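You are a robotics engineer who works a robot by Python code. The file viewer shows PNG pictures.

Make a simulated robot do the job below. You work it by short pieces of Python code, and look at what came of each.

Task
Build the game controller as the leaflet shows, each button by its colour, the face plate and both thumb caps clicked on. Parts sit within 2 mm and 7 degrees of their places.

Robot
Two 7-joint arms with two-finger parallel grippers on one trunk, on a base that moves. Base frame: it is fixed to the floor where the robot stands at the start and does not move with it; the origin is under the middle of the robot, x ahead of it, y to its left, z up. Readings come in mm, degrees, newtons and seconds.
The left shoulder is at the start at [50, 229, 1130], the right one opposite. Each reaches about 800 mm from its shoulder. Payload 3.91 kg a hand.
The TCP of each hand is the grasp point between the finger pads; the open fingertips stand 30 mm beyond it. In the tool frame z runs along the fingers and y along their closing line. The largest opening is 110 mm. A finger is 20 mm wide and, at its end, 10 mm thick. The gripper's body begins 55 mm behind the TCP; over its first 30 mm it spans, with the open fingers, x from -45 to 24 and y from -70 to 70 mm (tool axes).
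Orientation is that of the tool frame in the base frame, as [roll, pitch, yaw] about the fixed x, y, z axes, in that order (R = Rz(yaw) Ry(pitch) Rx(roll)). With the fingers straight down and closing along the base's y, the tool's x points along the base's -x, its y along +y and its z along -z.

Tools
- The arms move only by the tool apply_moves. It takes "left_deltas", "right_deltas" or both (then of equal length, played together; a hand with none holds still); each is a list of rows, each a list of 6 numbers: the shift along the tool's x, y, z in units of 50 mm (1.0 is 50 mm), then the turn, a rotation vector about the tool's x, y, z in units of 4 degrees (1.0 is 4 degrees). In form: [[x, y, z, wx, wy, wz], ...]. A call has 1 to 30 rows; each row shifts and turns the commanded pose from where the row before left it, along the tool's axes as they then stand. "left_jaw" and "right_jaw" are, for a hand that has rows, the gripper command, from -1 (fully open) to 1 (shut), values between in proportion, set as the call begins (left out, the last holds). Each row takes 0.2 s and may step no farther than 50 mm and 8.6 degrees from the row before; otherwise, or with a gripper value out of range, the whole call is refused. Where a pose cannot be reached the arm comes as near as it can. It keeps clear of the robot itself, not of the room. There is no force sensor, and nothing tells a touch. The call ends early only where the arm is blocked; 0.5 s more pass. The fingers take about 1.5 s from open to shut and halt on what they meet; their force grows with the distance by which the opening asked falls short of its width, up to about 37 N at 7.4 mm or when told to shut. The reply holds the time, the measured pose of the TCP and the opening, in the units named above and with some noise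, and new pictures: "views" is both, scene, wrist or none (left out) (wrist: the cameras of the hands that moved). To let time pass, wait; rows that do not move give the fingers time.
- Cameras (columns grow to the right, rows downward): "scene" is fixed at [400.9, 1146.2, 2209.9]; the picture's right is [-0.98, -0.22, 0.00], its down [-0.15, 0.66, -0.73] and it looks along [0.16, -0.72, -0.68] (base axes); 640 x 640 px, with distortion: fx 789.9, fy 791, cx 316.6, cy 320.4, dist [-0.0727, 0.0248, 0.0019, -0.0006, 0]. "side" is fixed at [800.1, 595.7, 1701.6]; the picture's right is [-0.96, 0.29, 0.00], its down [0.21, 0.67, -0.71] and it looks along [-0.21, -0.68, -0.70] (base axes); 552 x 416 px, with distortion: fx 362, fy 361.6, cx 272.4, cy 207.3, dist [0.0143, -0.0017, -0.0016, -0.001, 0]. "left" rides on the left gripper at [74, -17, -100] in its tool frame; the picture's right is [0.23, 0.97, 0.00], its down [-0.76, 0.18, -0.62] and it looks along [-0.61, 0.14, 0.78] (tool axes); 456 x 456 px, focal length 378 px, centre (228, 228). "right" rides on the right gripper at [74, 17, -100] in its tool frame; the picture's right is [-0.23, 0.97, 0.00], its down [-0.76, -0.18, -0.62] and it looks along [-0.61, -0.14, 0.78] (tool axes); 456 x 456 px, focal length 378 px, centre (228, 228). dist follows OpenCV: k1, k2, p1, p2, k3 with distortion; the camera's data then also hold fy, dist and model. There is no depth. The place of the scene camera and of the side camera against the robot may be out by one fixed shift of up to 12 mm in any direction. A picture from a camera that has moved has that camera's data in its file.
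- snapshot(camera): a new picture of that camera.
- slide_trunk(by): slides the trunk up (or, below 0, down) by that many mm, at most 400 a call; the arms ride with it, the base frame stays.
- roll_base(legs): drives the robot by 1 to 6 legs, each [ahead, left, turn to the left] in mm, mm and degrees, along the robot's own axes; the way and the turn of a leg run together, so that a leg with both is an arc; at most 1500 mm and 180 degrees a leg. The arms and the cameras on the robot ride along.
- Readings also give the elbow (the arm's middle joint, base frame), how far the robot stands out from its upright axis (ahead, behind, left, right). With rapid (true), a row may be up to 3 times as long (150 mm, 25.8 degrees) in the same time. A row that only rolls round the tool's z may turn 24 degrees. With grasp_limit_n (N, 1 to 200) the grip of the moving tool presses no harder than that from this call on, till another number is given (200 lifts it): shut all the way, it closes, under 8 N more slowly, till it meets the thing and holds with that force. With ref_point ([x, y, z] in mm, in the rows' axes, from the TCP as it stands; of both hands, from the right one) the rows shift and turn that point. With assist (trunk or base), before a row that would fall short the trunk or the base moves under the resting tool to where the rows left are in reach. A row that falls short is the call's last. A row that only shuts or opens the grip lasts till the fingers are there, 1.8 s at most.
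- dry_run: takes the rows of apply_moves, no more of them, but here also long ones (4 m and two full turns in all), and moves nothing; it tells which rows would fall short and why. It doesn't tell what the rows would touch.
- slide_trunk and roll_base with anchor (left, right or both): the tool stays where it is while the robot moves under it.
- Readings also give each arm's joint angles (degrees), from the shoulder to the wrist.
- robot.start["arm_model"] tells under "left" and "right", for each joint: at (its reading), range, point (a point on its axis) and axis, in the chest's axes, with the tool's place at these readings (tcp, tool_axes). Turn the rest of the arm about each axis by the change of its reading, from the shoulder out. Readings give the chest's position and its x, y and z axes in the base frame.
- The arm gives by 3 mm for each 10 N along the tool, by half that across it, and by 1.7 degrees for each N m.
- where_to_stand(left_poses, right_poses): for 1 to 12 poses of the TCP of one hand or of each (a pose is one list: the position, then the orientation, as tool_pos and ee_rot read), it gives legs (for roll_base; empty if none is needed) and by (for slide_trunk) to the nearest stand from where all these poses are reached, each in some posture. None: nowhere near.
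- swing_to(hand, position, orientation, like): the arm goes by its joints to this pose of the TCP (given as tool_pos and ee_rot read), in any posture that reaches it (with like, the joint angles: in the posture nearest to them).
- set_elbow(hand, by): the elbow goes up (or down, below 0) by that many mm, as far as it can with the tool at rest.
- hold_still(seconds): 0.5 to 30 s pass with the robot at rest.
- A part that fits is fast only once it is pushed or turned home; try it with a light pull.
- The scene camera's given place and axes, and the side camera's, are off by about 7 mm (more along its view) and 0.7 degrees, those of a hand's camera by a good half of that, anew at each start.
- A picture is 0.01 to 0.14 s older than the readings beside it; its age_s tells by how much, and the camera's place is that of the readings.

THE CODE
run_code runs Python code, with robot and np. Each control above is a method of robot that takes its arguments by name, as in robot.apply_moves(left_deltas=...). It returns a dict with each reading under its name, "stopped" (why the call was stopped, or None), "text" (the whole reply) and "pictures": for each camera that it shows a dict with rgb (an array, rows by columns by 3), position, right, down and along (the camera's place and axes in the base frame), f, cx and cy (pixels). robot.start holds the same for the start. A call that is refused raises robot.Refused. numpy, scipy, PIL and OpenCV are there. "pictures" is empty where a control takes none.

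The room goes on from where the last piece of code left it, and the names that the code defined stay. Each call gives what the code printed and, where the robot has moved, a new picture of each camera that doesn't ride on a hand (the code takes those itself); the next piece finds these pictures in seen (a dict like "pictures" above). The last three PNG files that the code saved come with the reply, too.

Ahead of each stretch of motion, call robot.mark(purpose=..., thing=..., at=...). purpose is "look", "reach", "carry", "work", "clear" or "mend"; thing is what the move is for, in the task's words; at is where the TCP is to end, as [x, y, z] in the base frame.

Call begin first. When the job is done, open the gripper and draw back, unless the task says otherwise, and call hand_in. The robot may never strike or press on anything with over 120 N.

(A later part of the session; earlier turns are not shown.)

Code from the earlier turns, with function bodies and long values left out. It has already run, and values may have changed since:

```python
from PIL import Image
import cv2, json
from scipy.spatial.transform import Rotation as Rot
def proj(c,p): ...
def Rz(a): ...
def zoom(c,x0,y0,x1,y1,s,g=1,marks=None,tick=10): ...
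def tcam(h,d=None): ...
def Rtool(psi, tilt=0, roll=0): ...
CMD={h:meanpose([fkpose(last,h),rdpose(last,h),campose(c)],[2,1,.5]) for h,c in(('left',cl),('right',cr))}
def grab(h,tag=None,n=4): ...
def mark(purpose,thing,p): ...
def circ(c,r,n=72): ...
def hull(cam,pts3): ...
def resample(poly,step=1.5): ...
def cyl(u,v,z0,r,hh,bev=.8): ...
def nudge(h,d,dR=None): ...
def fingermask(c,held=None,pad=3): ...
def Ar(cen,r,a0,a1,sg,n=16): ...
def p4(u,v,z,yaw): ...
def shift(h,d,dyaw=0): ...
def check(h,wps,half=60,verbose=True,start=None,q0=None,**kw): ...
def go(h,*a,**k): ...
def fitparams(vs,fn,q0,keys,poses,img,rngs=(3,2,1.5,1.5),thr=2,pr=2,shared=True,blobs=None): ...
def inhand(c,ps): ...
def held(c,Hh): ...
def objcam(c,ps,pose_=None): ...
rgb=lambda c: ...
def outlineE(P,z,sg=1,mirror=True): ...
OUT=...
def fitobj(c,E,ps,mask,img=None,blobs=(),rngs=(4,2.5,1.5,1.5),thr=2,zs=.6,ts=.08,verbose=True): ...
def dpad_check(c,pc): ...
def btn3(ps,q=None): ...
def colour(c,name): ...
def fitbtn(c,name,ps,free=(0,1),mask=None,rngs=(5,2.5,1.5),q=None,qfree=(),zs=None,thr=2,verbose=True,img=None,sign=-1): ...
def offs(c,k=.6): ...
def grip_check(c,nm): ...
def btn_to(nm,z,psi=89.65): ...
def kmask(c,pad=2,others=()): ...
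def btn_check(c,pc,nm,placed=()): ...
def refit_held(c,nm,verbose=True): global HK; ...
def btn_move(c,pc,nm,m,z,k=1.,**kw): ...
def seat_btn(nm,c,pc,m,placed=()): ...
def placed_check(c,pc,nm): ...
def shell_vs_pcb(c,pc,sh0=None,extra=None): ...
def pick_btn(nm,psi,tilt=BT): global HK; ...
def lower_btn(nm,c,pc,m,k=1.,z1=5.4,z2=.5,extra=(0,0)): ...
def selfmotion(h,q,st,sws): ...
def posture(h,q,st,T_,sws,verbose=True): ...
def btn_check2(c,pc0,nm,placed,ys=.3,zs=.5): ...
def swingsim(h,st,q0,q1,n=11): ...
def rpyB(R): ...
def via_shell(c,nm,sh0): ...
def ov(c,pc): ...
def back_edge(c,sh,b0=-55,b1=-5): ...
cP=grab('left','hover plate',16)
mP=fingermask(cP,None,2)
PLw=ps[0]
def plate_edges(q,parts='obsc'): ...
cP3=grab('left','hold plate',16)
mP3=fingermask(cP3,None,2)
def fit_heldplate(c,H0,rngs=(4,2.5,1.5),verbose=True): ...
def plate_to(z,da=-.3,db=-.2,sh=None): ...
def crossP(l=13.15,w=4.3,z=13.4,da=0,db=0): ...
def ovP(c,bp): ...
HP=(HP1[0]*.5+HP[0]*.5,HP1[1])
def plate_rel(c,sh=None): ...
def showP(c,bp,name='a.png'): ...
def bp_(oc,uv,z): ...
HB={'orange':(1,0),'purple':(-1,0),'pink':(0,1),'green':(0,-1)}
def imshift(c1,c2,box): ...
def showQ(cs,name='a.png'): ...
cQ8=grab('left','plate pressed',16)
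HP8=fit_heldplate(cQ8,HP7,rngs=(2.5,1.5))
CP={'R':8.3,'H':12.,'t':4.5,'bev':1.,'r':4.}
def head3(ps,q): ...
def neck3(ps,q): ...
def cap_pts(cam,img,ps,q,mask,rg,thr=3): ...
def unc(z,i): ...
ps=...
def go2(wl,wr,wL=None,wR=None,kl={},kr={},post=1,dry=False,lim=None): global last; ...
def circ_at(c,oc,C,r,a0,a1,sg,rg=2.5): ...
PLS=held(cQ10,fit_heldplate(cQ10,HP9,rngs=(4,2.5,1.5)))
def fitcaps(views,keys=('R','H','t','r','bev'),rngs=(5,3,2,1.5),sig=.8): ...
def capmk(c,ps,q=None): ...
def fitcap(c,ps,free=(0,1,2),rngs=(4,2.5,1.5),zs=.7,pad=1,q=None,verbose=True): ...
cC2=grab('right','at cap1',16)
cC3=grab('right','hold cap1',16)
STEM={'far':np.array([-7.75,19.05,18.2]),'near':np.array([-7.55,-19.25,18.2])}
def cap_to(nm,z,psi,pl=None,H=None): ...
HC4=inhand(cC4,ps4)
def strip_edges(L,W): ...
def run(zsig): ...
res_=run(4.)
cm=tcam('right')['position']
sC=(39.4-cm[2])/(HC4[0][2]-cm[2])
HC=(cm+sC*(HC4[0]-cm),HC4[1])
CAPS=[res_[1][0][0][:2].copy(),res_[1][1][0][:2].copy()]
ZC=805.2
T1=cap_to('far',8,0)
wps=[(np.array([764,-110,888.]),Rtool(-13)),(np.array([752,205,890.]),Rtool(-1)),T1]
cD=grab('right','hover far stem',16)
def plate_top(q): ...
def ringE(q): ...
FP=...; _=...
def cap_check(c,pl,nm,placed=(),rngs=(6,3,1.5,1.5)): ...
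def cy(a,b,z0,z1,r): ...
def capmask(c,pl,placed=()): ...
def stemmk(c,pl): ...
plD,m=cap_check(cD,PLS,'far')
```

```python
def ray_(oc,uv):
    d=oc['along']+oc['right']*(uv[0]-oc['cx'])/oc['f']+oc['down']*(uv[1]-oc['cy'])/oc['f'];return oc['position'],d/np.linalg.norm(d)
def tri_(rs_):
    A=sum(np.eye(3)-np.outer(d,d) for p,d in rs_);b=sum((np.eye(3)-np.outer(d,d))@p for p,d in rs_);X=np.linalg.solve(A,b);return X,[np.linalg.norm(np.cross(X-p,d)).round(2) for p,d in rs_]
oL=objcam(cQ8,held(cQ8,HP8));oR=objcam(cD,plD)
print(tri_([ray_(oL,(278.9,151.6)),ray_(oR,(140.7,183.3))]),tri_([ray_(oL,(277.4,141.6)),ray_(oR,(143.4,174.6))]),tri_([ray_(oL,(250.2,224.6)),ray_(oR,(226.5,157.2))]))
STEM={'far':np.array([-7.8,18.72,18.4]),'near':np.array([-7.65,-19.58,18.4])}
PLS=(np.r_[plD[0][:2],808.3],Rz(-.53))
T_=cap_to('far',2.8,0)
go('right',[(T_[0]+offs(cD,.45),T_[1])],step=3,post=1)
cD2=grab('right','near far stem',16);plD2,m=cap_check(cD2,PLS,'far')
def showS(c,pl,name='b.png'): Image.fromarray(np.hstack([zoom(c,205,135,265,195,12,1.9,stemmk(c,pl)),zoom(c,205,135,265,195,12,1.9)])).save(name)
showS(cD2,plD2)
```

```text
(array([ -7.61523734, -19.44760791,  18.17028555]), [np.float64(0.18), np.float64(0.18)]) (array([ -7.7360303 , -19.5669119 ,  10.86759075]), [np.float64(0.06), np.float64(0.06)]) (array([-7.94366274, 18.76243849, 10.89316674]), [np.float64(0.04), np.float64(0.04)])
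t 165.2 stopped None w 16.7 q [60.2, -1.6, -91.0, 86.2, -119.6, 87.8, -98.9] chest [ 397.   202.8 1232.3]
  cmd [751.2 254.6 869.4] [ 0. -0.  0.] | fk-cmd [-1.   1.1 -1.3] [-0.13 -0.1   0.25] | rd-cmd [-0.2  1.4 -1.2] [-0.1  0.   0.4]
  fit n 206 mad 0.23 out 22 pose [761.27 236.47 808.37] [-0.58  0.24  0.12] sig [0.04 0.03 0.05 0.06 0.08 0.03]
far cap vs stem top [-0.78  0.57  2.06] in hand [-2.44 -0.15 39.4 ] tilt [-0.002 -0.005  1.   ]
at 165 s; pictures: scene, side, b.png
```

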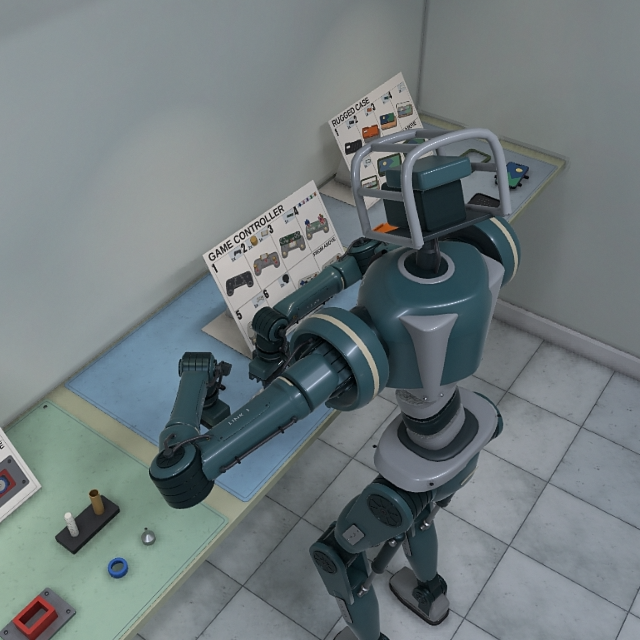

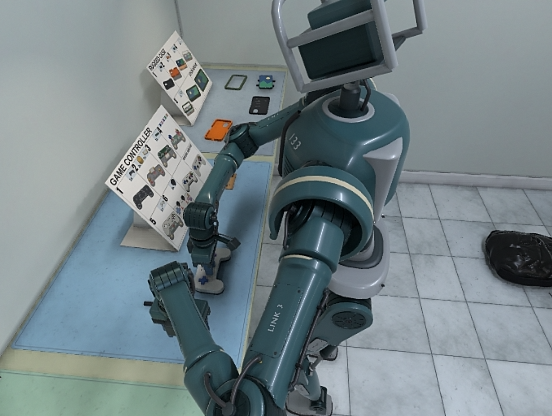

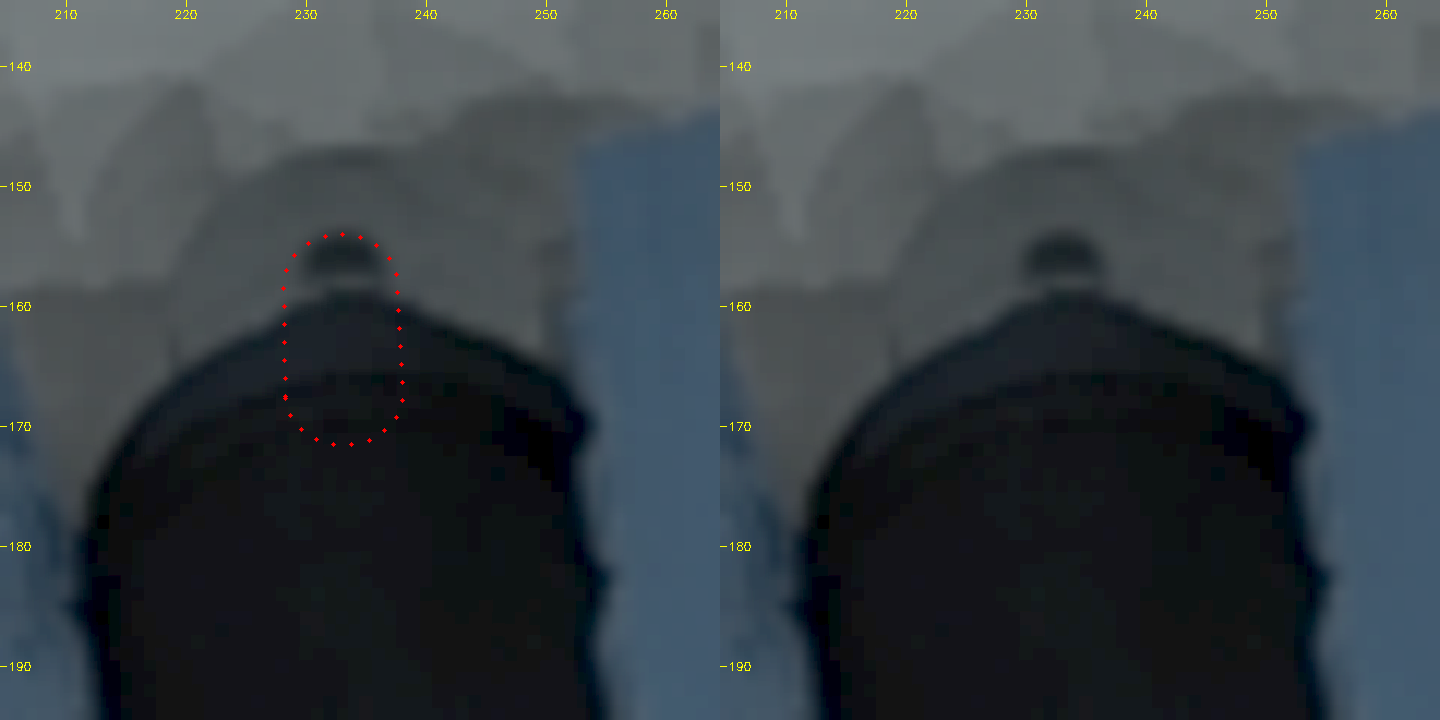

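```python
STEM={'far':np.array([-7.9,18.75,18.2]),'near':np.array([-7.68,-19.52,18.2])}
go('right',[shift('right',[.6,-.5,-.9])],post=1)
cD3=grab('right','near far stem 2',16);plD3,m=cap_check(cD3,plD2,'far',rngs=(3,1.5,1.5))
showS(cD3,plD3)
```

```text
t 165.7 stopped None w 16.7 q [60.2, -1.5, -91.0, 86.3, -119.5, 87.7, -99.0] chest [ 397.   202.8 1232.3]
  cmd [751.8 254.1 868.5] [ 0. -0.  0.] | fk-cmd [-1.9  1.4 -0.4] [-0.04 -0.18  0.37] | rd-cmd [-1.9  0.8  0.3] [-0.1  0.   0.4]
  fit n 190 mad 0.24 out 24 pose [759.99 236.79 808.92] [-0.53  0.34  0.18] sig [0.04 0.03 0.05 0.07 0.08 0.03]
far cap vs stem top [-0.1  -0.13  1.92] in hand [-2.44 -0.14 39.4 ] tilt [-0.002 -0.005  1.   ]
at 166 s; pictures: scene, side, b.png
```

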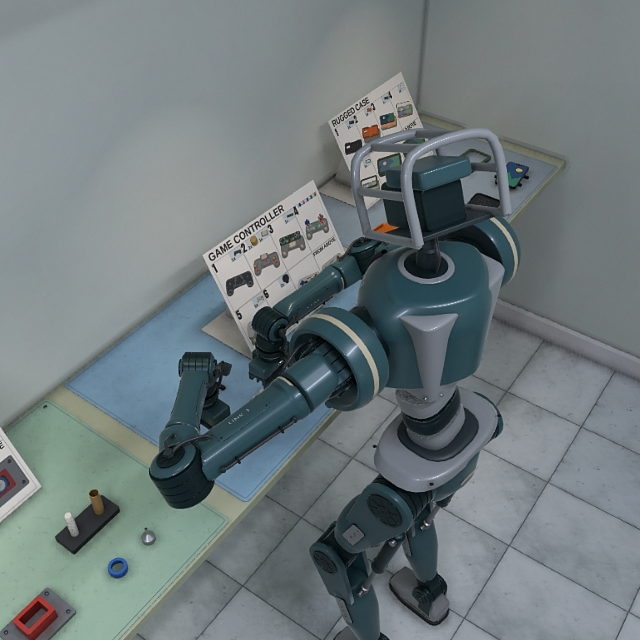

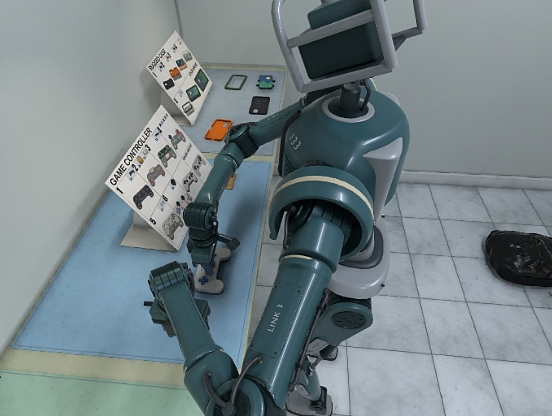

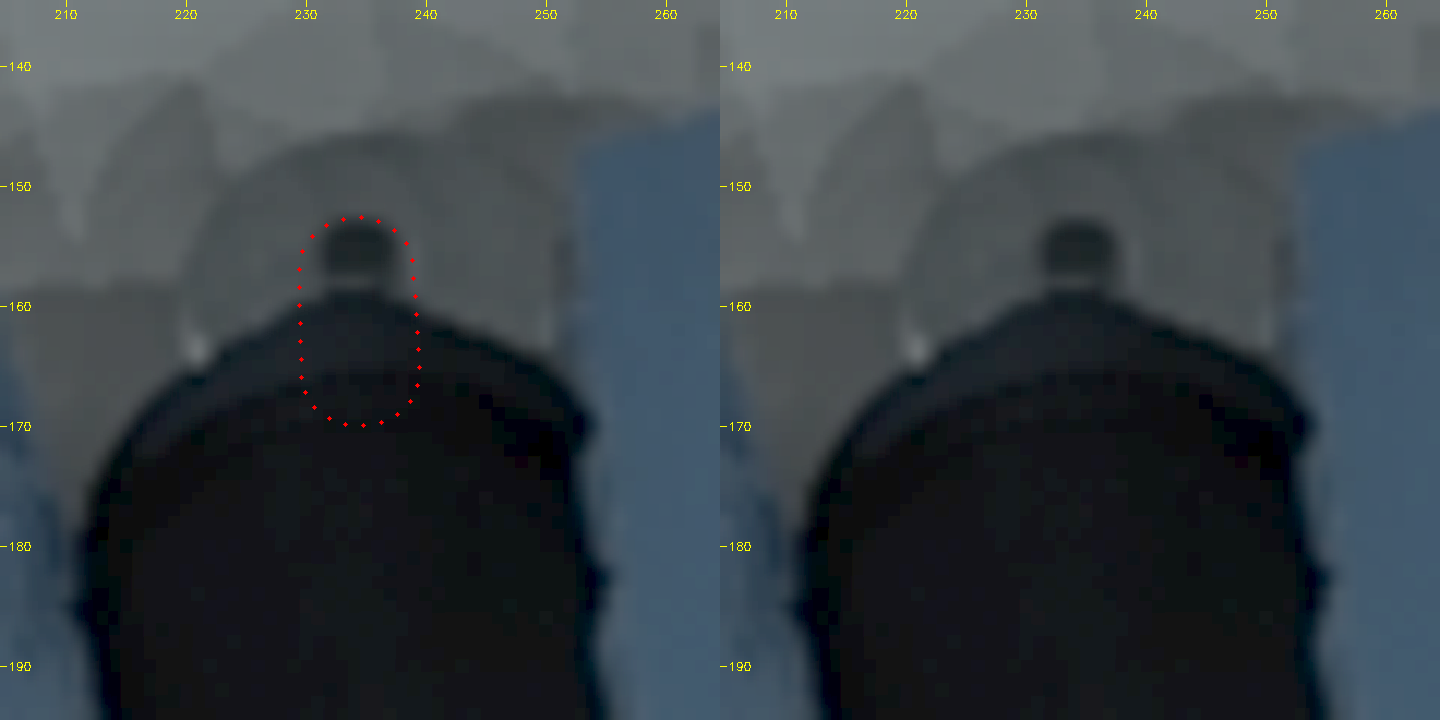

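```python
go('right',[shift('right',[0,0,-5.2])],step=1.3,ease=False,post=1)
cD4=grab('right','on far stem',16);plD4,m=cap_check(cD4,plD3,'far',rngs=(3,1.5,1.5))
showS(cD4,plD4)
```

```text
t 167.0 stopped None w 16.7 q [59.9, -1.5, -91.3, 85.7, -119.8, 87.2, -99.3] chest [ 397.   202.9 1232.3]
  cmd [751.8 254.1 863.3] [ 0. -0.  0.] | fk-cmd [-1.   0.7  0.3] [-0.1  -0.16  0.3 ] | rd-cmd [-1.4  1.   0.9] [-0.1  0.   0.4]
  fit n 193 mad 0.22 out 19 pose [760.59 236.43 808.88] [-0.59  0.31  0.1 ] sig [0.04 0.03 0.05 0.06 0.07 0.03]
far cap vs stem top [ 0.16 -0.37 -2.68] in hand [-2.4  -0.15 39.4 ] tilt [-0.002 -0.005  1.   ]
at 167 s; pictures: scene, side, b.png
```

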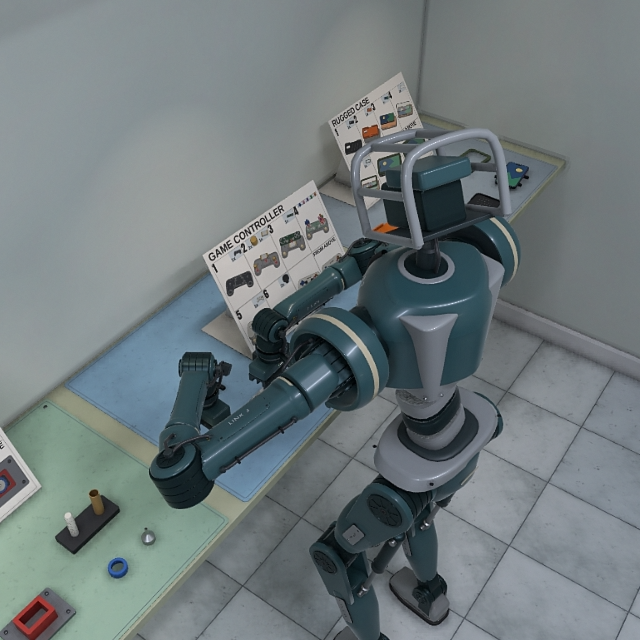

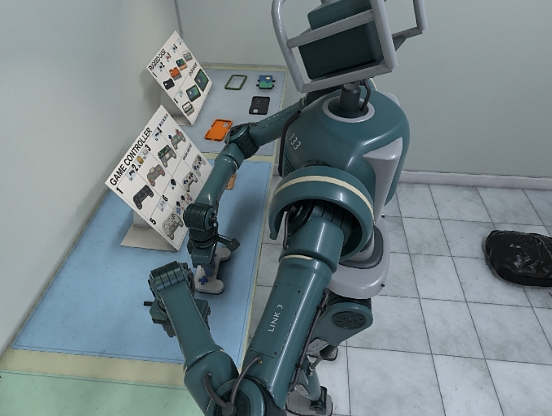

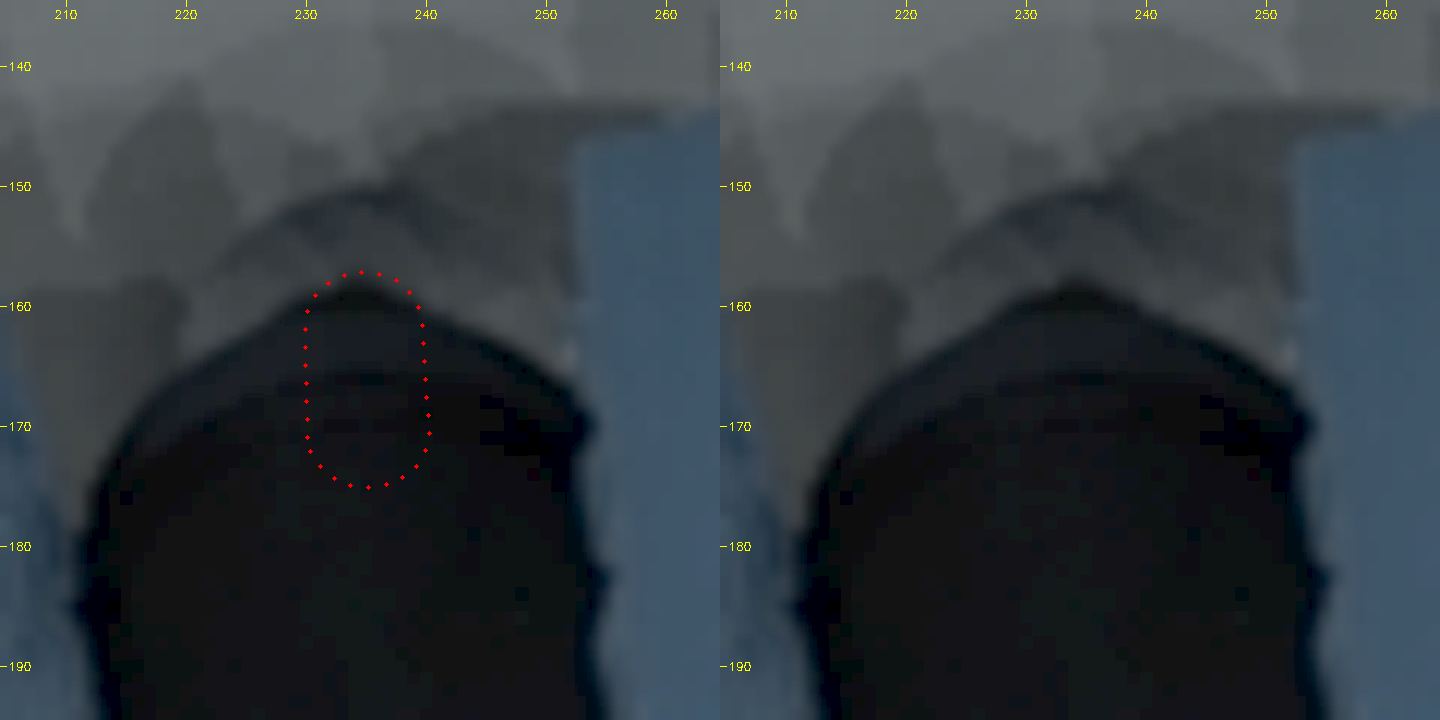

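```python
mark('work','thumb cap',cap_to('far',-7,0)[0])
go('right',[shift('right',[0,.15,-7])],step=1.8,ease=False,post=1)
cD5=grab('right','far cap seated',16);plD5,m=cap_check(cD5,plD4,'far',rngs=(3,1.5,1.5))
showS(cD5,plD5)
```

```text
t 168.1 stopped None w 16.7 q [59.7, -1.7, -91.8, 85.2, -120.3, 86.7, -99.4] chest [ 397.2  201.9 1231.9]
  cmd [751.8 254.2 856.3] [ 0. -0.  0.] | fk-cmd [-0.5  1.   2.7] [0.02 0.17 0.15] | rd-cmd [-0.9  0.8  4.1] [-0.   0.2  0.1]
  fit n 189 mad 0.24 out 26 pose [761.07 236.41 808.62] [-0.56  0.31 -0.04] sig [0.04 0.03 0.05 0.06 0.07 0.03]
far cap vs stem top [ 0.38 -0.17 -6.59] in hand [-2.41 -0.18 39.4 ] tilt [-0.007 -0.005  1.   ]
at 168 s; pictures: scene, side, b.png
```

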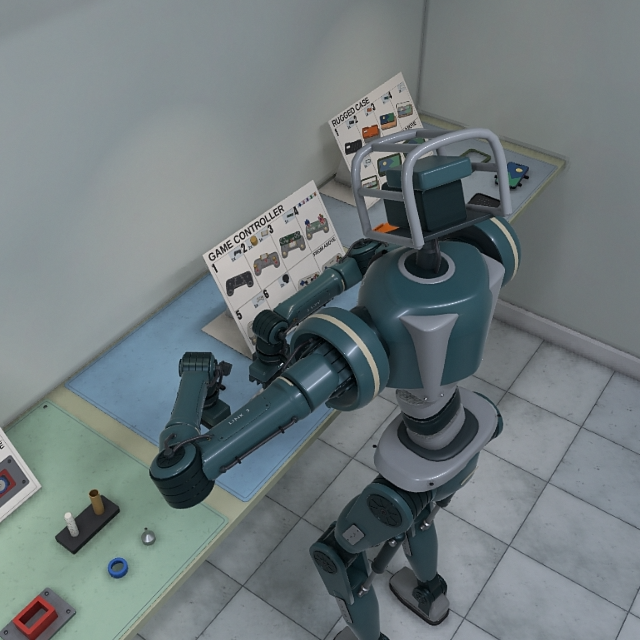

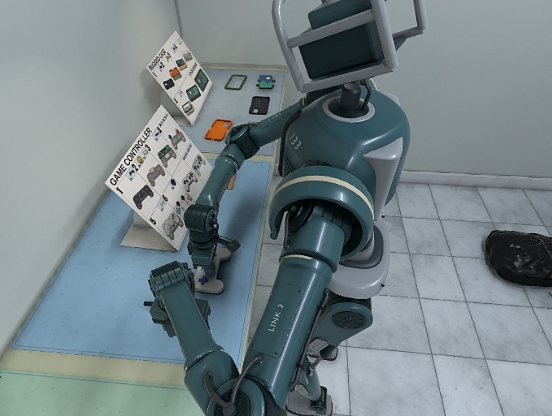

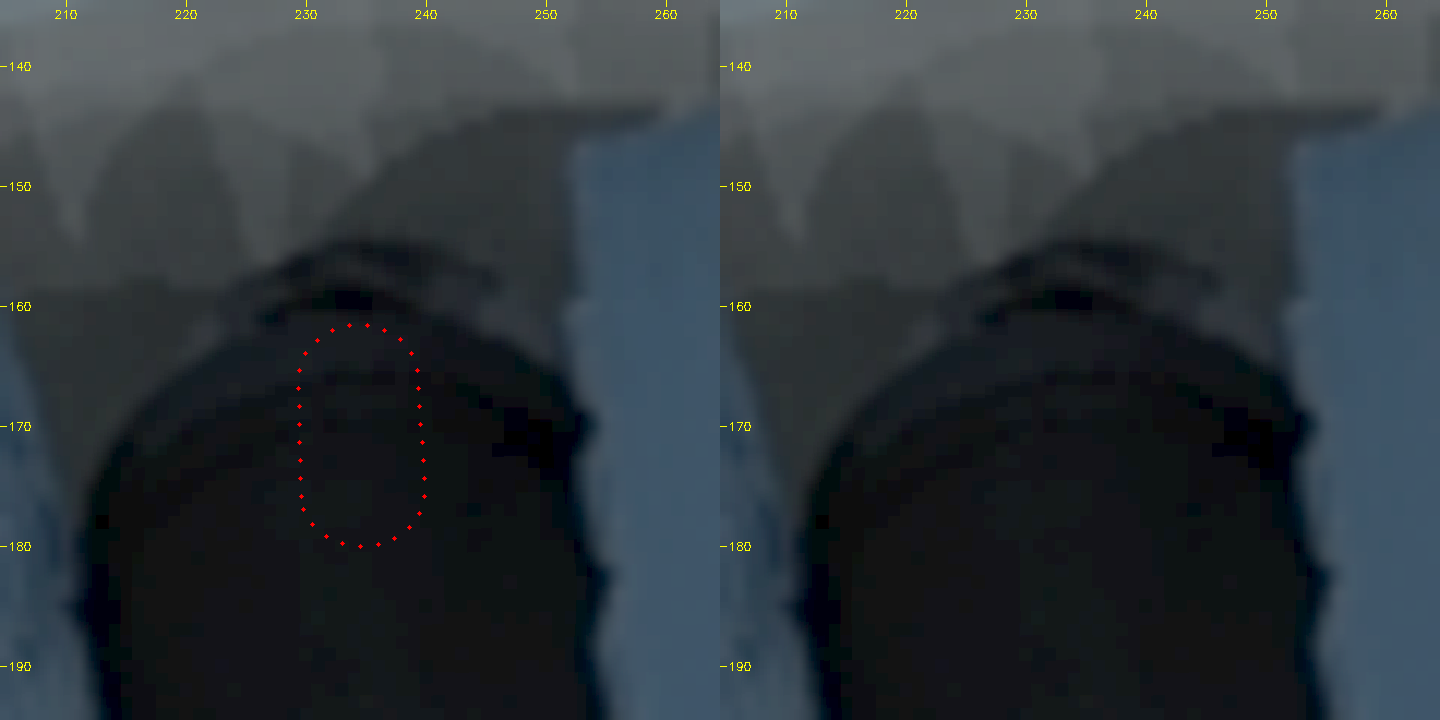

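```python
go('right',[shift('right',[0,0,-4.2])],step=2.1,ease=False,post=2)
cD6=grab('right','far cap pressed',16);plD6,m=cap_check(cD6,plD5,'far',rngs=(3,1.5,1.5))
Image.fromarray(np.hstack([zoom(cc,195,135,275,215,9,2.1) for cc in(cD5,cD6)])).save('b.png')
```

```text
t 169.2 stopped None w 16.7 q [59.6, -1.8, -91.9, 85.0, -120.4, 86.5, -99.4] chest [ 396.7  201.7 1231.8]
  cmd [751.8 254.2 852.1] [ 0. -0.  0.] | fk-cmd [-0.6  1.7  5.6] [-0.01  0.19  0.21] | rd-cmd [-0.7  1.7  6.9] [-0.   0.3  0.1]
  fit n 185 mad 0.24 out 21 pose [761.32 236.67 808.19] [-0.58  0.49  0.07] sig [0.04 0.03 0.05 0.06 0.07 0.03]
far cap vs stem top [ 0.15  0.12 -7.58] in hand [-2.45 -0.22 39.4 ] tilt [-0.011 -0.003  1.   ]
at 169 s; pictures: scene, side, b.png
```

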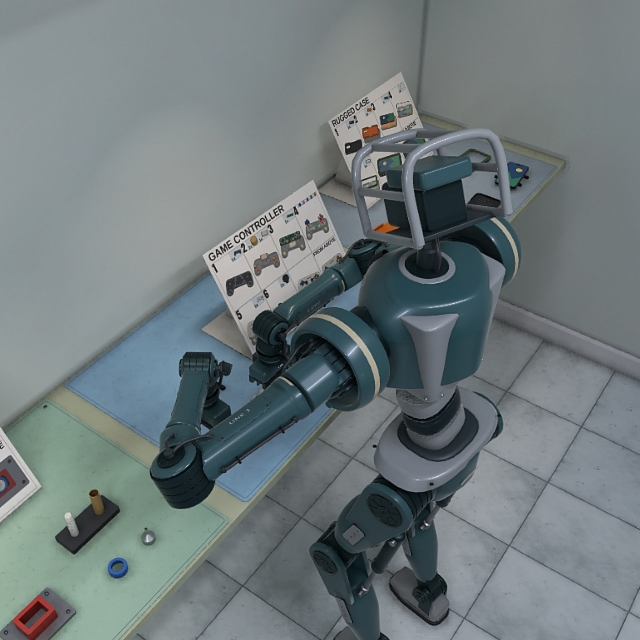

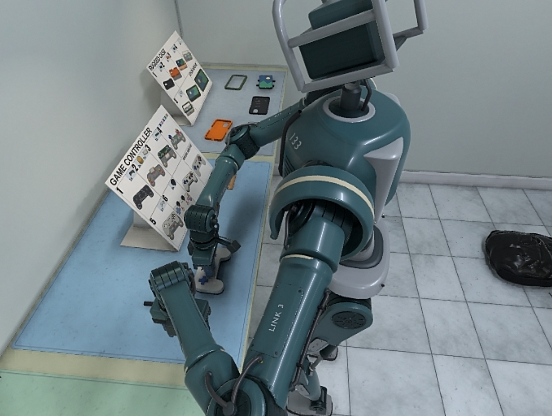

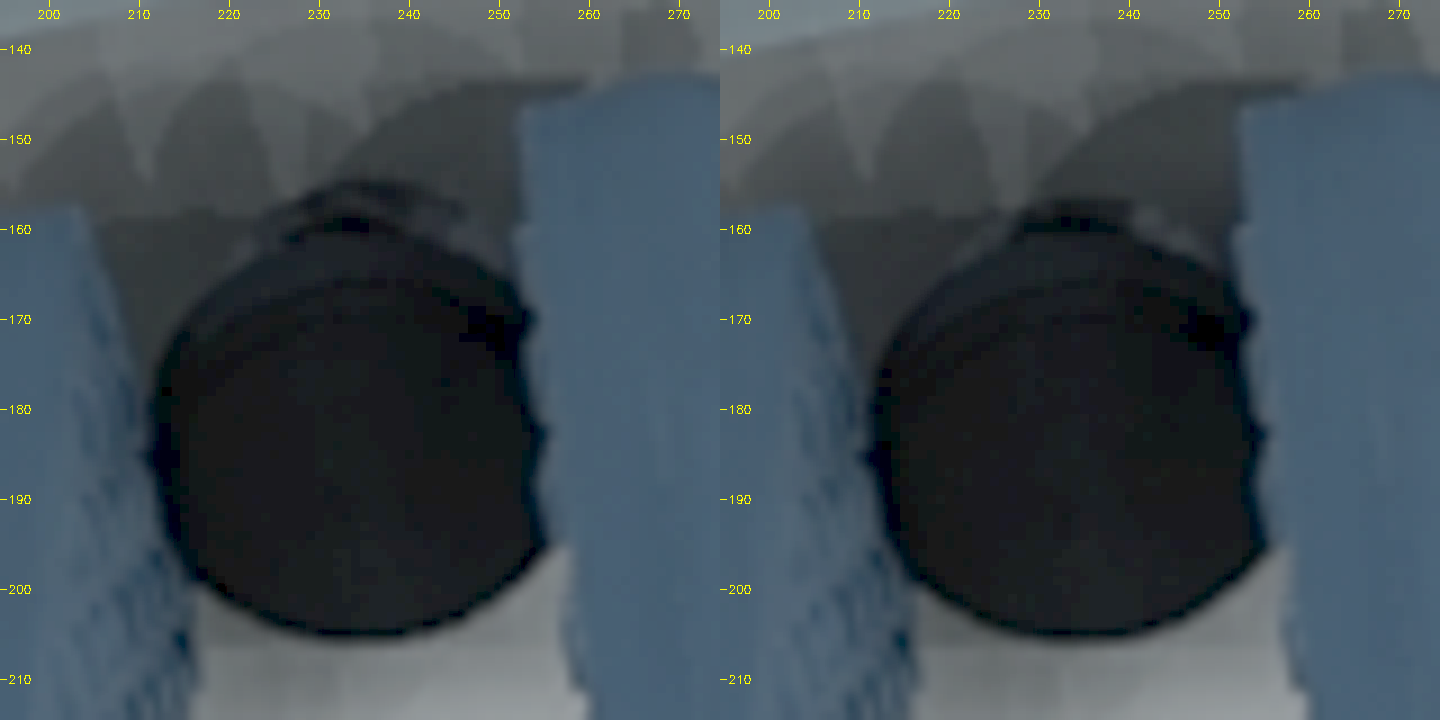

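```python
go('right',[shift('right',[0,0,9.6])],step=3.2,ease=False,post=1)
cD7=grab('right','far cap pulled',16)
def cap_check_free(c,pl,nm,placed=()):
    pl=fitobj(c,plate_top(FP),pl,capmask(c,pl,placed),img=rgb(c),rngs=(6,4,2.5,1.5,1.5),zs=3,ts=2,thr=1.5)
    m=pl[1].T@(held(c,HC)[0]-pl[0])-STEM[nm];print(nm,'cap vs stem top',m.round(2),'TCP z',c['est'][0][2].round(1));return pl,m
plD7,m=cap_check_free(cD7,(plD6[0]+[0,0,2],plD6[1]),'far')
Image.fromarray(np.hstack([zoom(cc,60,60,330,270,3,1.5,tick=20) for cc in(cD6,cD7)])).save('a.png')
Image.fromarray(np.hstack([zoom(cc,195,135,275,215,9,2.1) for cc in(cD6,cD7)])).save('b.png')
```

```text
t 170.6 stopped None w 16.7 q [59.9, -1.6, -91.9, 85.8, -120.1, 87.0, -98.9] chest [ 397.9  201.7 1232.1]
  cmd [751.8 254.2 861.7] [ 0. -0.  0.] | fk-cmd [-2.6  0.6 -0.6] [-0.01  0.13  0.03] | rd-cmd [-2.9  0.6 -1.2] [-0.2  0.2  0. ]
  fit n 180 mad 0.14 out 17 pose [759.82 235.62 810.11] [-1.12  0.54 -0.42] sig [0.04 0.03 0.05 0.06 0.08 0.03]
far cap vs stem top [-0.48 -0.04 -6.6 ] TCP z 861.0
at 171 s; pictures: scene, side, a.png, b.png
```

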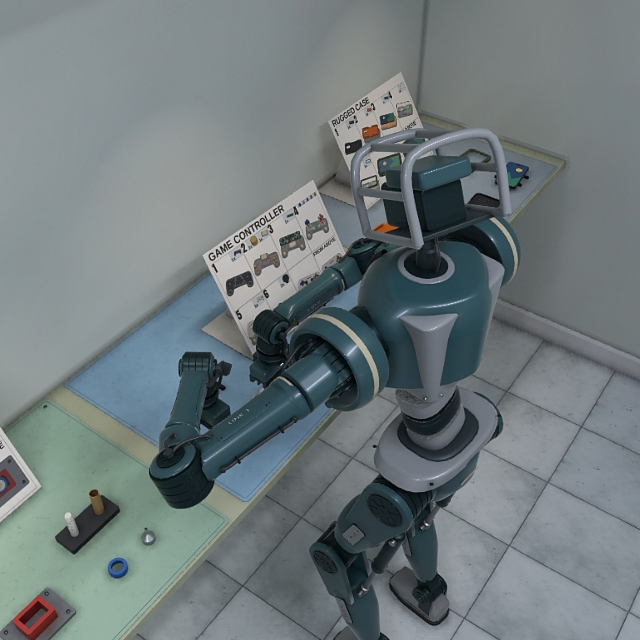

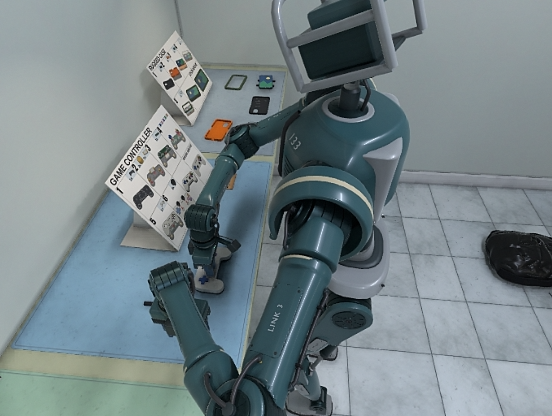

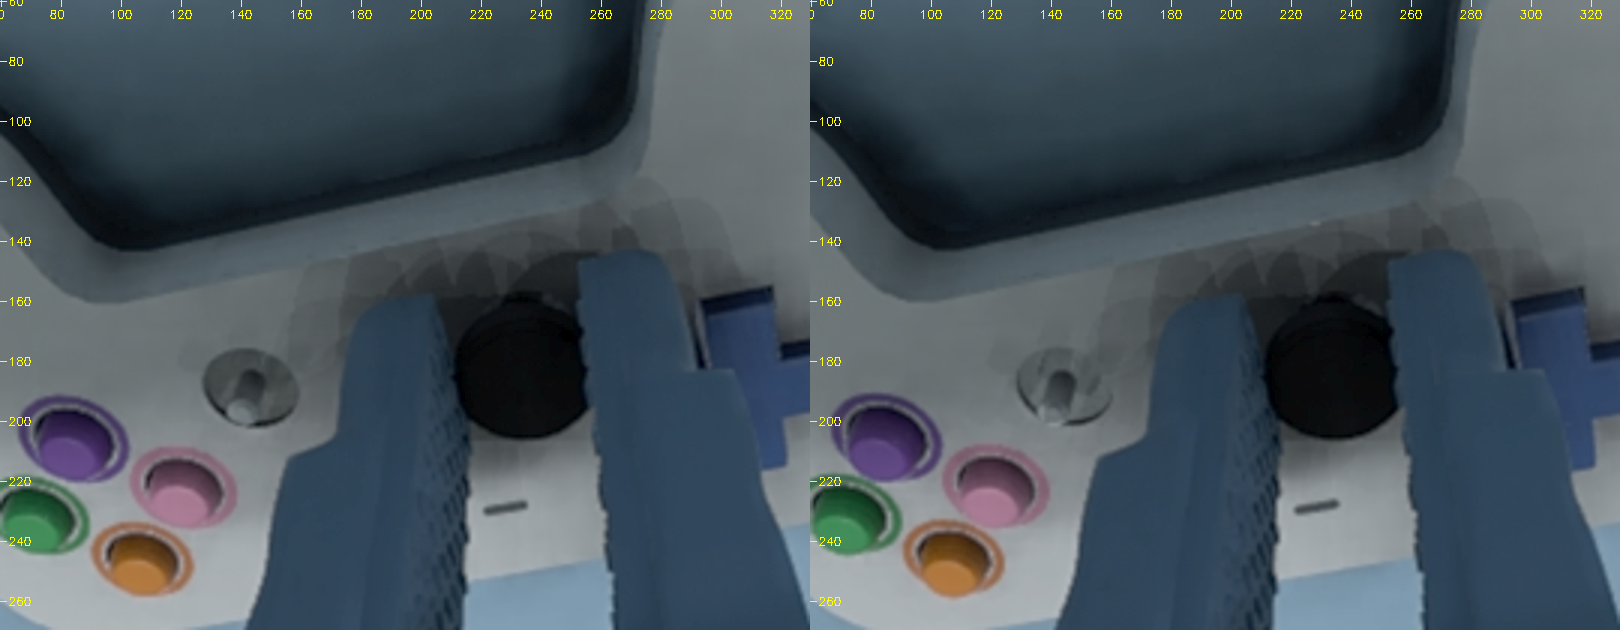

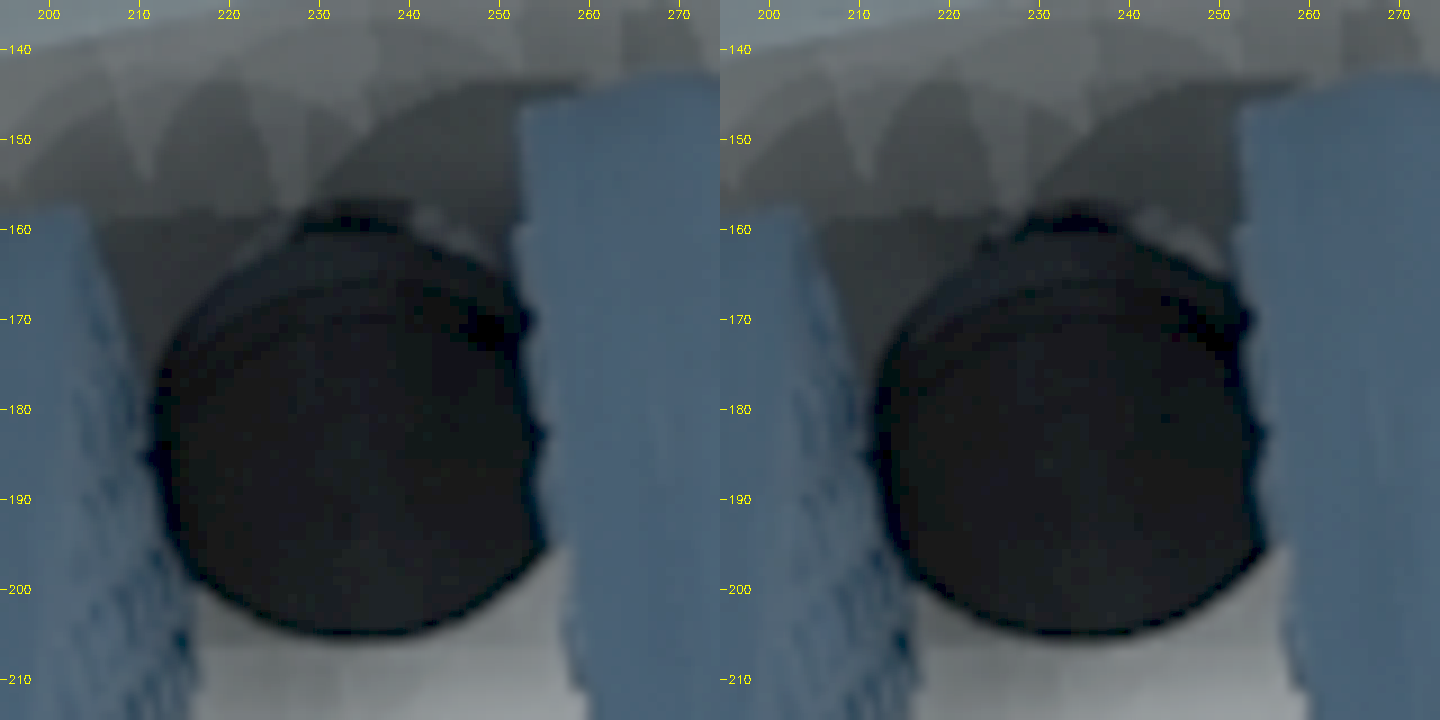

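```python
go('right',[shift('right',[0,0,-3.6])],step=1.8,ease=False,post=0)
mark('clear','thumb cap',CMD['right'][0]+[0,0,18])
go('right',[],w=25,post=1)
cD8=grab('right','far cap released',16);plD8,_m=cap_check_free(cD8,plD6,'far');PLS=(np.r_[plD8[0][:2],808.4],Rz(Rot.from_matrix(plD8[1]).as_euler('ZYX',degrees=True)[0]))
pcap=fitcap(cD8,(plD8[0]+plD8[1]@(STEM['far']+[0,0,-7.5]),plD8[1]),zs=.5);print('cap in plate',(plD8[1].T@(pcap[0]-plD8[0])).round(2))
mark('reach','thumb cap',np.r_[CAPS[0],844])
Th=(np.r_[CAPS[0]+[-.5,0],863.],Rtool(-15))
wps=[(np.array([752,215,886.]),Rtool(-1)),(np.array([764,-160,884.]),Rtool(-14)),Th]
go('right',wps,lift=[7,16],post=1,w=28)
cE=grab('right','hover cap2',16);psE=fitcap(cE,p4(*CAPS[0],ZC,0),rngs=(9,5,2.5,1.5))
Image.fromarray(np.hstack([zoom(cD8,170,110,300,240,6,1.9),zoom(cE,170,90,300,220,6,1.6,capmk(cE,psE))])).save('a.png')
```

```text
t 171.3 stopped None w 16.7 q [59.8, -1.6, -92.1, 85.4, -120.3, 86.6, -99.1] chest [ 397.7  201.7 1232.2]
  cmd [751.8 254.2 858.1] [ 0. -0.  0.] | fk-cmd [-1.3  0.1  0.5] [-0.04  0.26  0.03] | rd-cmd [-1.2  1.2  1. ] [-0.   0.3  0.1]
t 172.0 stopped None w 24.5 q [59.7, -1.7, -92.1, 85.1, -120.1, 86.5, -99.3] chest [ 397.7  201.8 1232.1]
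  cmd [751.8 254.2 858.1] [ 0. -0.  0.] | fk-cmd [-1.6  0.6 -0.6] [-0.03 -0.02  0.08] | rd-cmd [-1.9 -0.2  0.5] [-0.   0.   0.1]
  fit n 173 mad 0.14 out 14 pose [760.36 235.68 808.69] [-1.18  0.29  0.18] sig [0.04 0.03 0.05 0.07 0.08 0.03]
far cap vs stem top [-0.1  -0.23 -8.43] TCP z 858.0
  cap 124 13 rms 0.22 [751.4  254.74 820.89] [0. 0. 0.]
cap in plate [-9.41 18.91 12.09]
t 175.4 stopped None w 27.5 q [57.9, 64.9, -82.6, 98.5, -106.8, 70.5, -137.1] chest [ 396.4  203.2 1234.6]
  cmd [ 765.3 -201.9  863. ] [-15.  -0.   0.] | fk-cmd [-0.5  0.2 -0.4] [ 0.03 -0.06  0.32] | rd-cmd [ 0.4  1.1 -0.9] [ 0.  -0.2  0.4]
  cap 122 0 rms 0.13 [ 766.96 -202.9   805.96] [0. 0. 0.]
at 175 s; pictures: scene, side, a.png
```

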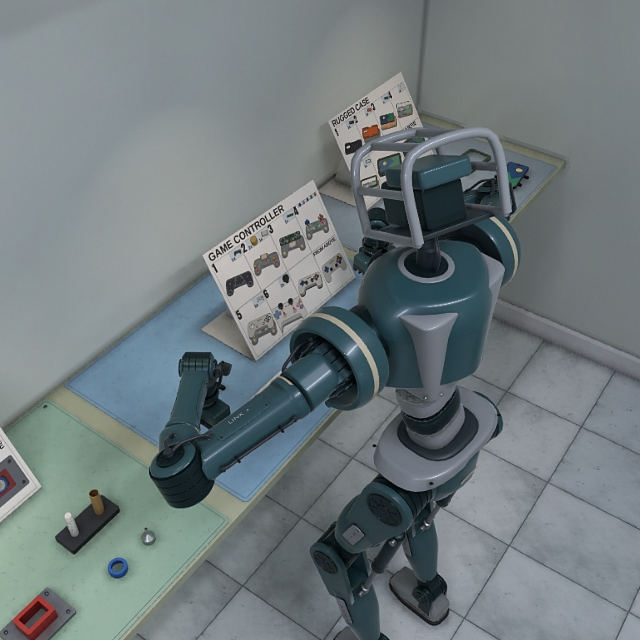

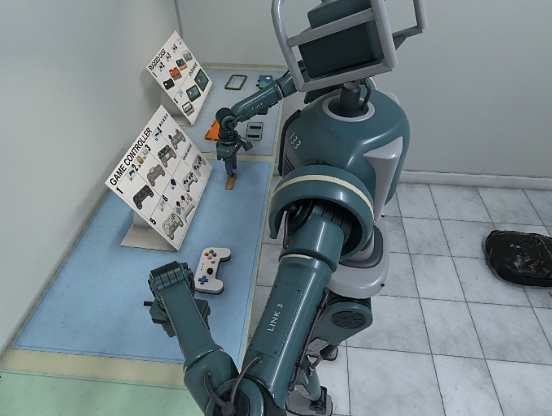

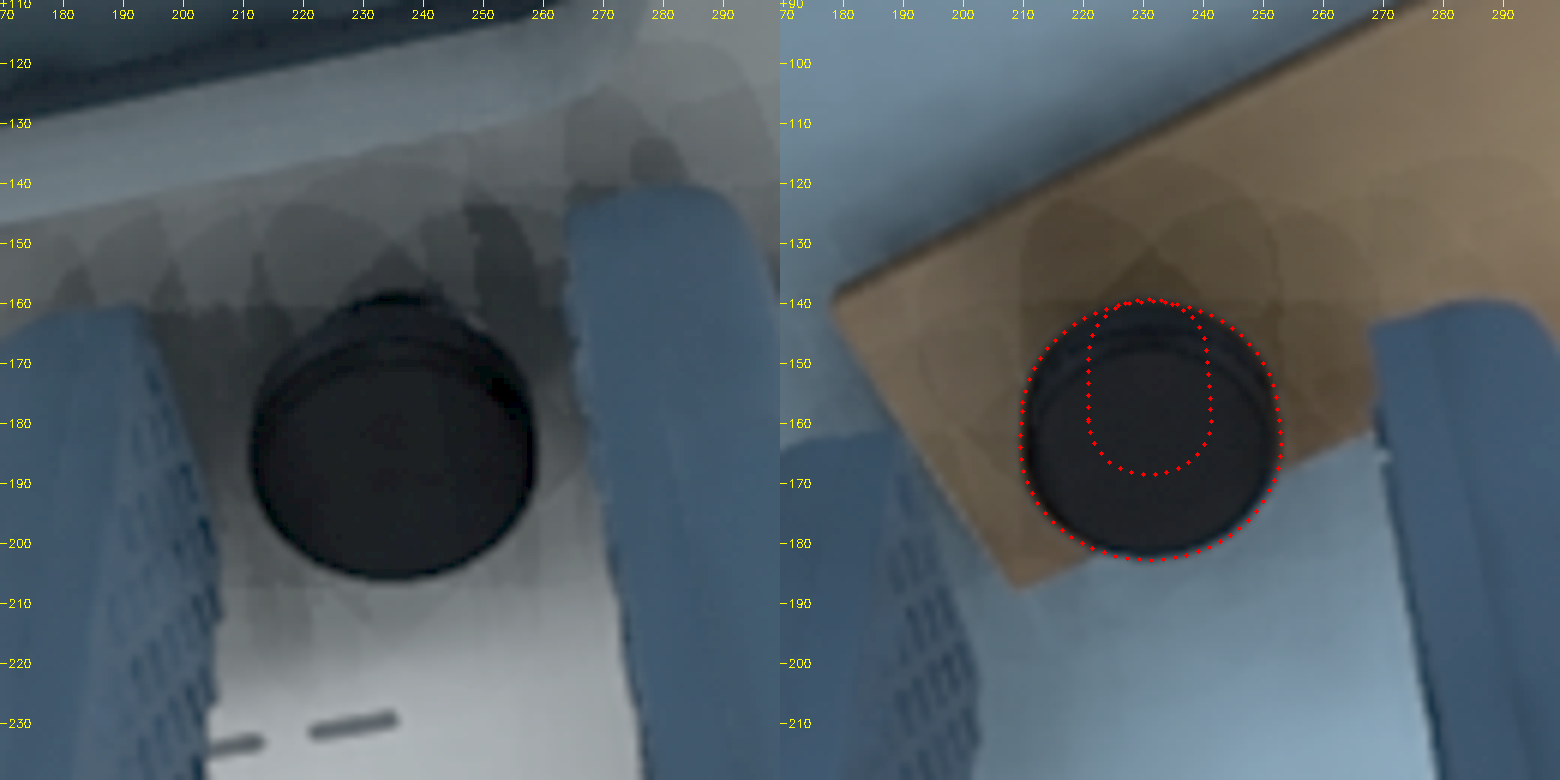

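```python
Tg=(np.r_[psE[0][:2]+[-.2,0],844.7]+offs(cE,.4),Rtool(-15))
go('right',[Tg],step=9,post=1)
cE2=grab('right','at cap2',16);psE2=fitcap(cE2,(psE[0]-[0,0,.6],psE[1]));HE2=inhand(cE2,psE2);print('cap in hand',HE2[0].round(2))
Image.fromarray(np.hstack([zoom(cE2,195,130,275,210,10,1.9,capmk(cE2,psE2)),zoom(cC2,195,130,275,210,10,1.9)])).save('a.png')
```

```text
t 176.5 stopped None w 27.5 q [56.5, 63.5, -83.2, 96.4, -107.7, 68.6, -137.4] chest [ 396.4  203.2 1234.6]
  cmd [ 766.8 -203.1  844.8] [-15.  -0.   0.] | fk-cmd [-1.   2.   1.3] [ 0.07 -0.07  0.34] | rd-cmd [-1.5  1.6  0.3] [ 0.1 -0.   0.3]
  cap 130 8 rms 0.16 [ 766.12 -202.24  805.74] [0. 0. 0.]
cap in hand [-0.42 -0.89 40.12]
at 177 s; pictures: scene, side, a.png
```

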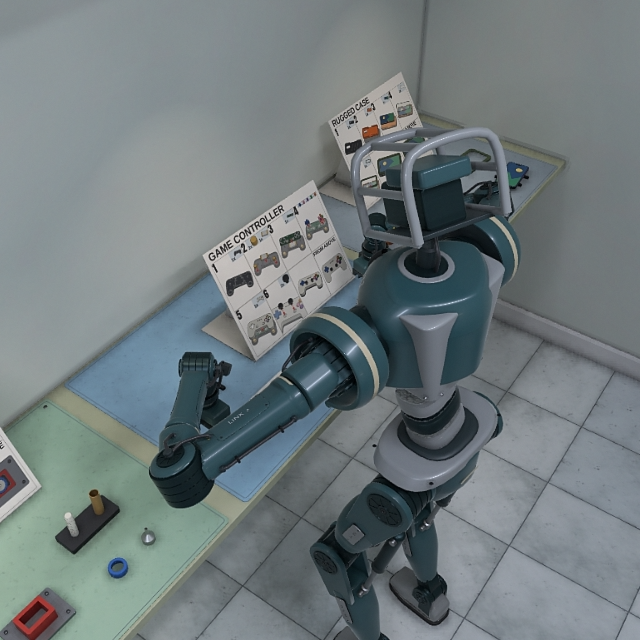

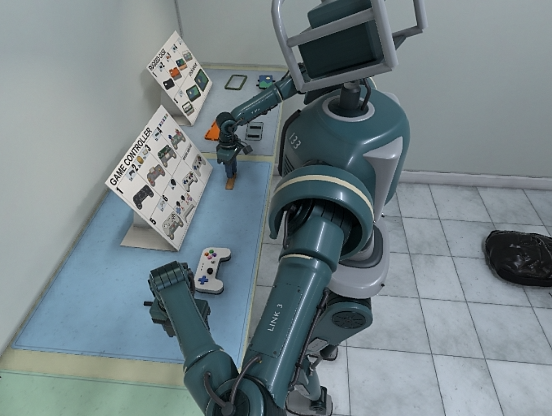

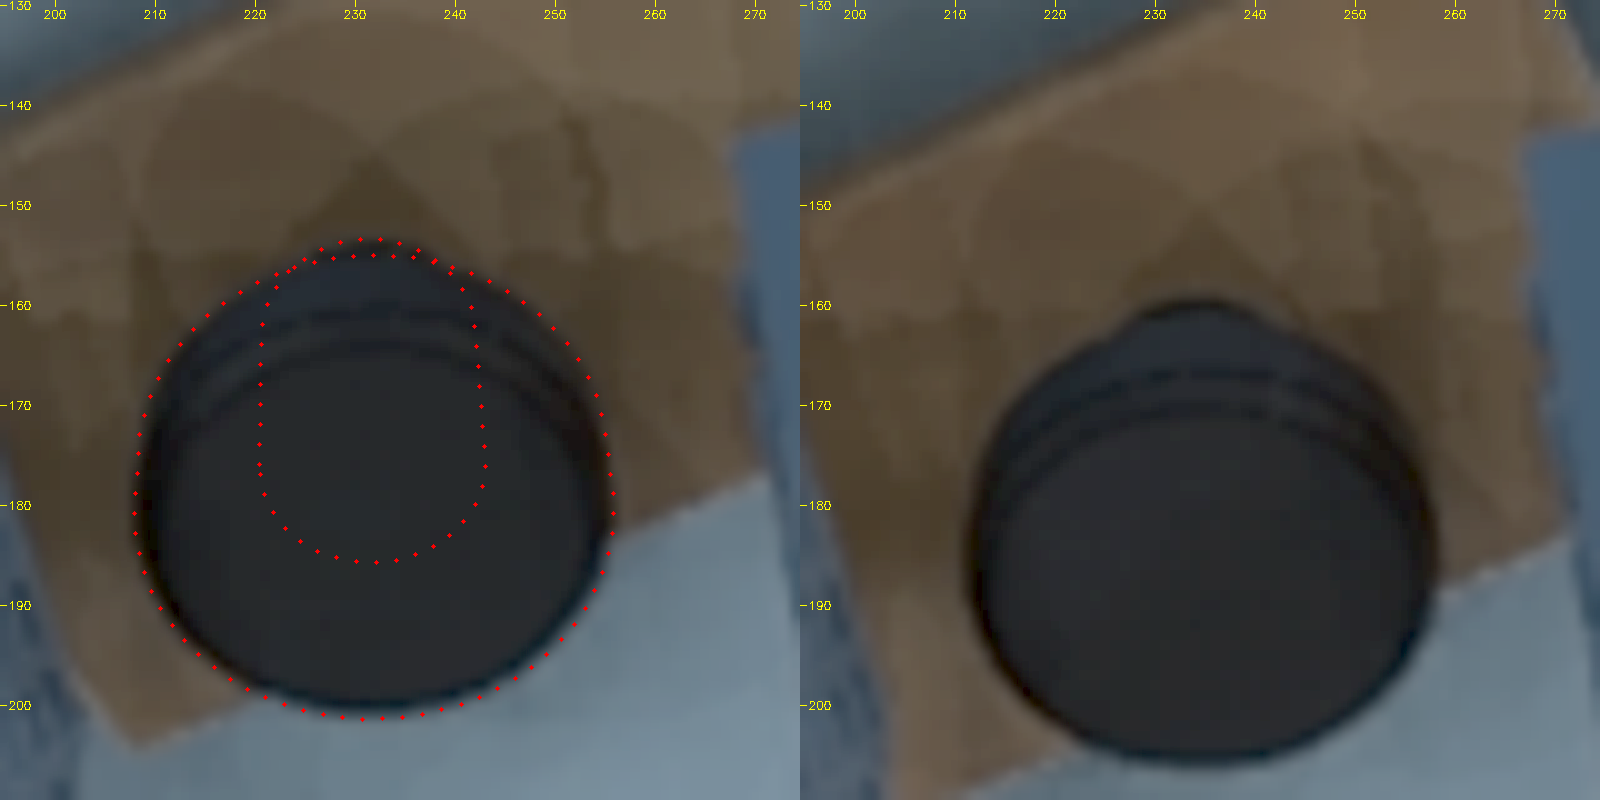

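```python
go('right',[nudge('right',[0,-.7,1.0])],post=1)
cE3=grab('right','at cap2b',16);psE3=fitcap(cE3,psE2);HE3=inhand(cE3,psE3);print('cap in hand',HE3[0].round(2))
if abs(HE3[0][1]+.15)<.6:
    go('right',[],w=0,lim=30,post=1)
    cE4=grab('right','hold cap2',16);ps4=fitcap(cE4,held(cE4,HE3),rngs=(2.5,1.5),zs=.3);HE4=inhand(cE4,ps4);print('HC',HE4[0].round(2))
    Image.fromarray(np.hstack([zoom(cE4,195,130,275,210,10,1.9,capmk(cE4,ps4)),zoom(cC3,195,130,275,210,10,1.9)])).save('a.png')
```

```text
t 177.2 stopped None w 27.5 q [56.3, 63.3, -83.2, 95.9, -107.8, 68.3, -137.6] chest [ 396.4  203.2 1234.6]
  cmd [ 766.7 -203.8  843.8] [-15.  -0.   0.] | fk-cmd [-0.   1.7  0.1] [0.03 0.   0.33] | rd-cmd [-0.1  0.7 -0.8] [ 0.1 -0.   0.3]
  cap 132 9 rms 0.14 [ 766.67 -202.19  805.97] [0. 0. 0.]
cap in hand [ 0.38 -0.   37.74]
t 178.0 stopped None w 16.7 q [56.3, 63.3, -83.2, 95.9, -107.8, 68.3, -137.6] chest [ 396.4  203.3 1234.6]
  cmd [ 766.7 -203.8  843.8] [-15.  -0.   0.] | fk-cmd [-0.1  1.7  0.1] [0.03 0.   0.33] | rd-cmd [-0.1  0.8 -1. ] [ 0.1 -0.   0.3]
  cap 58 11 rms 0.12 [ 767.06 -202.38  806.03] [0. 0. 0.]
HC [-0.1  -0.14 37.6 ]
at 178 s; pictures: scene, side, a.png
```

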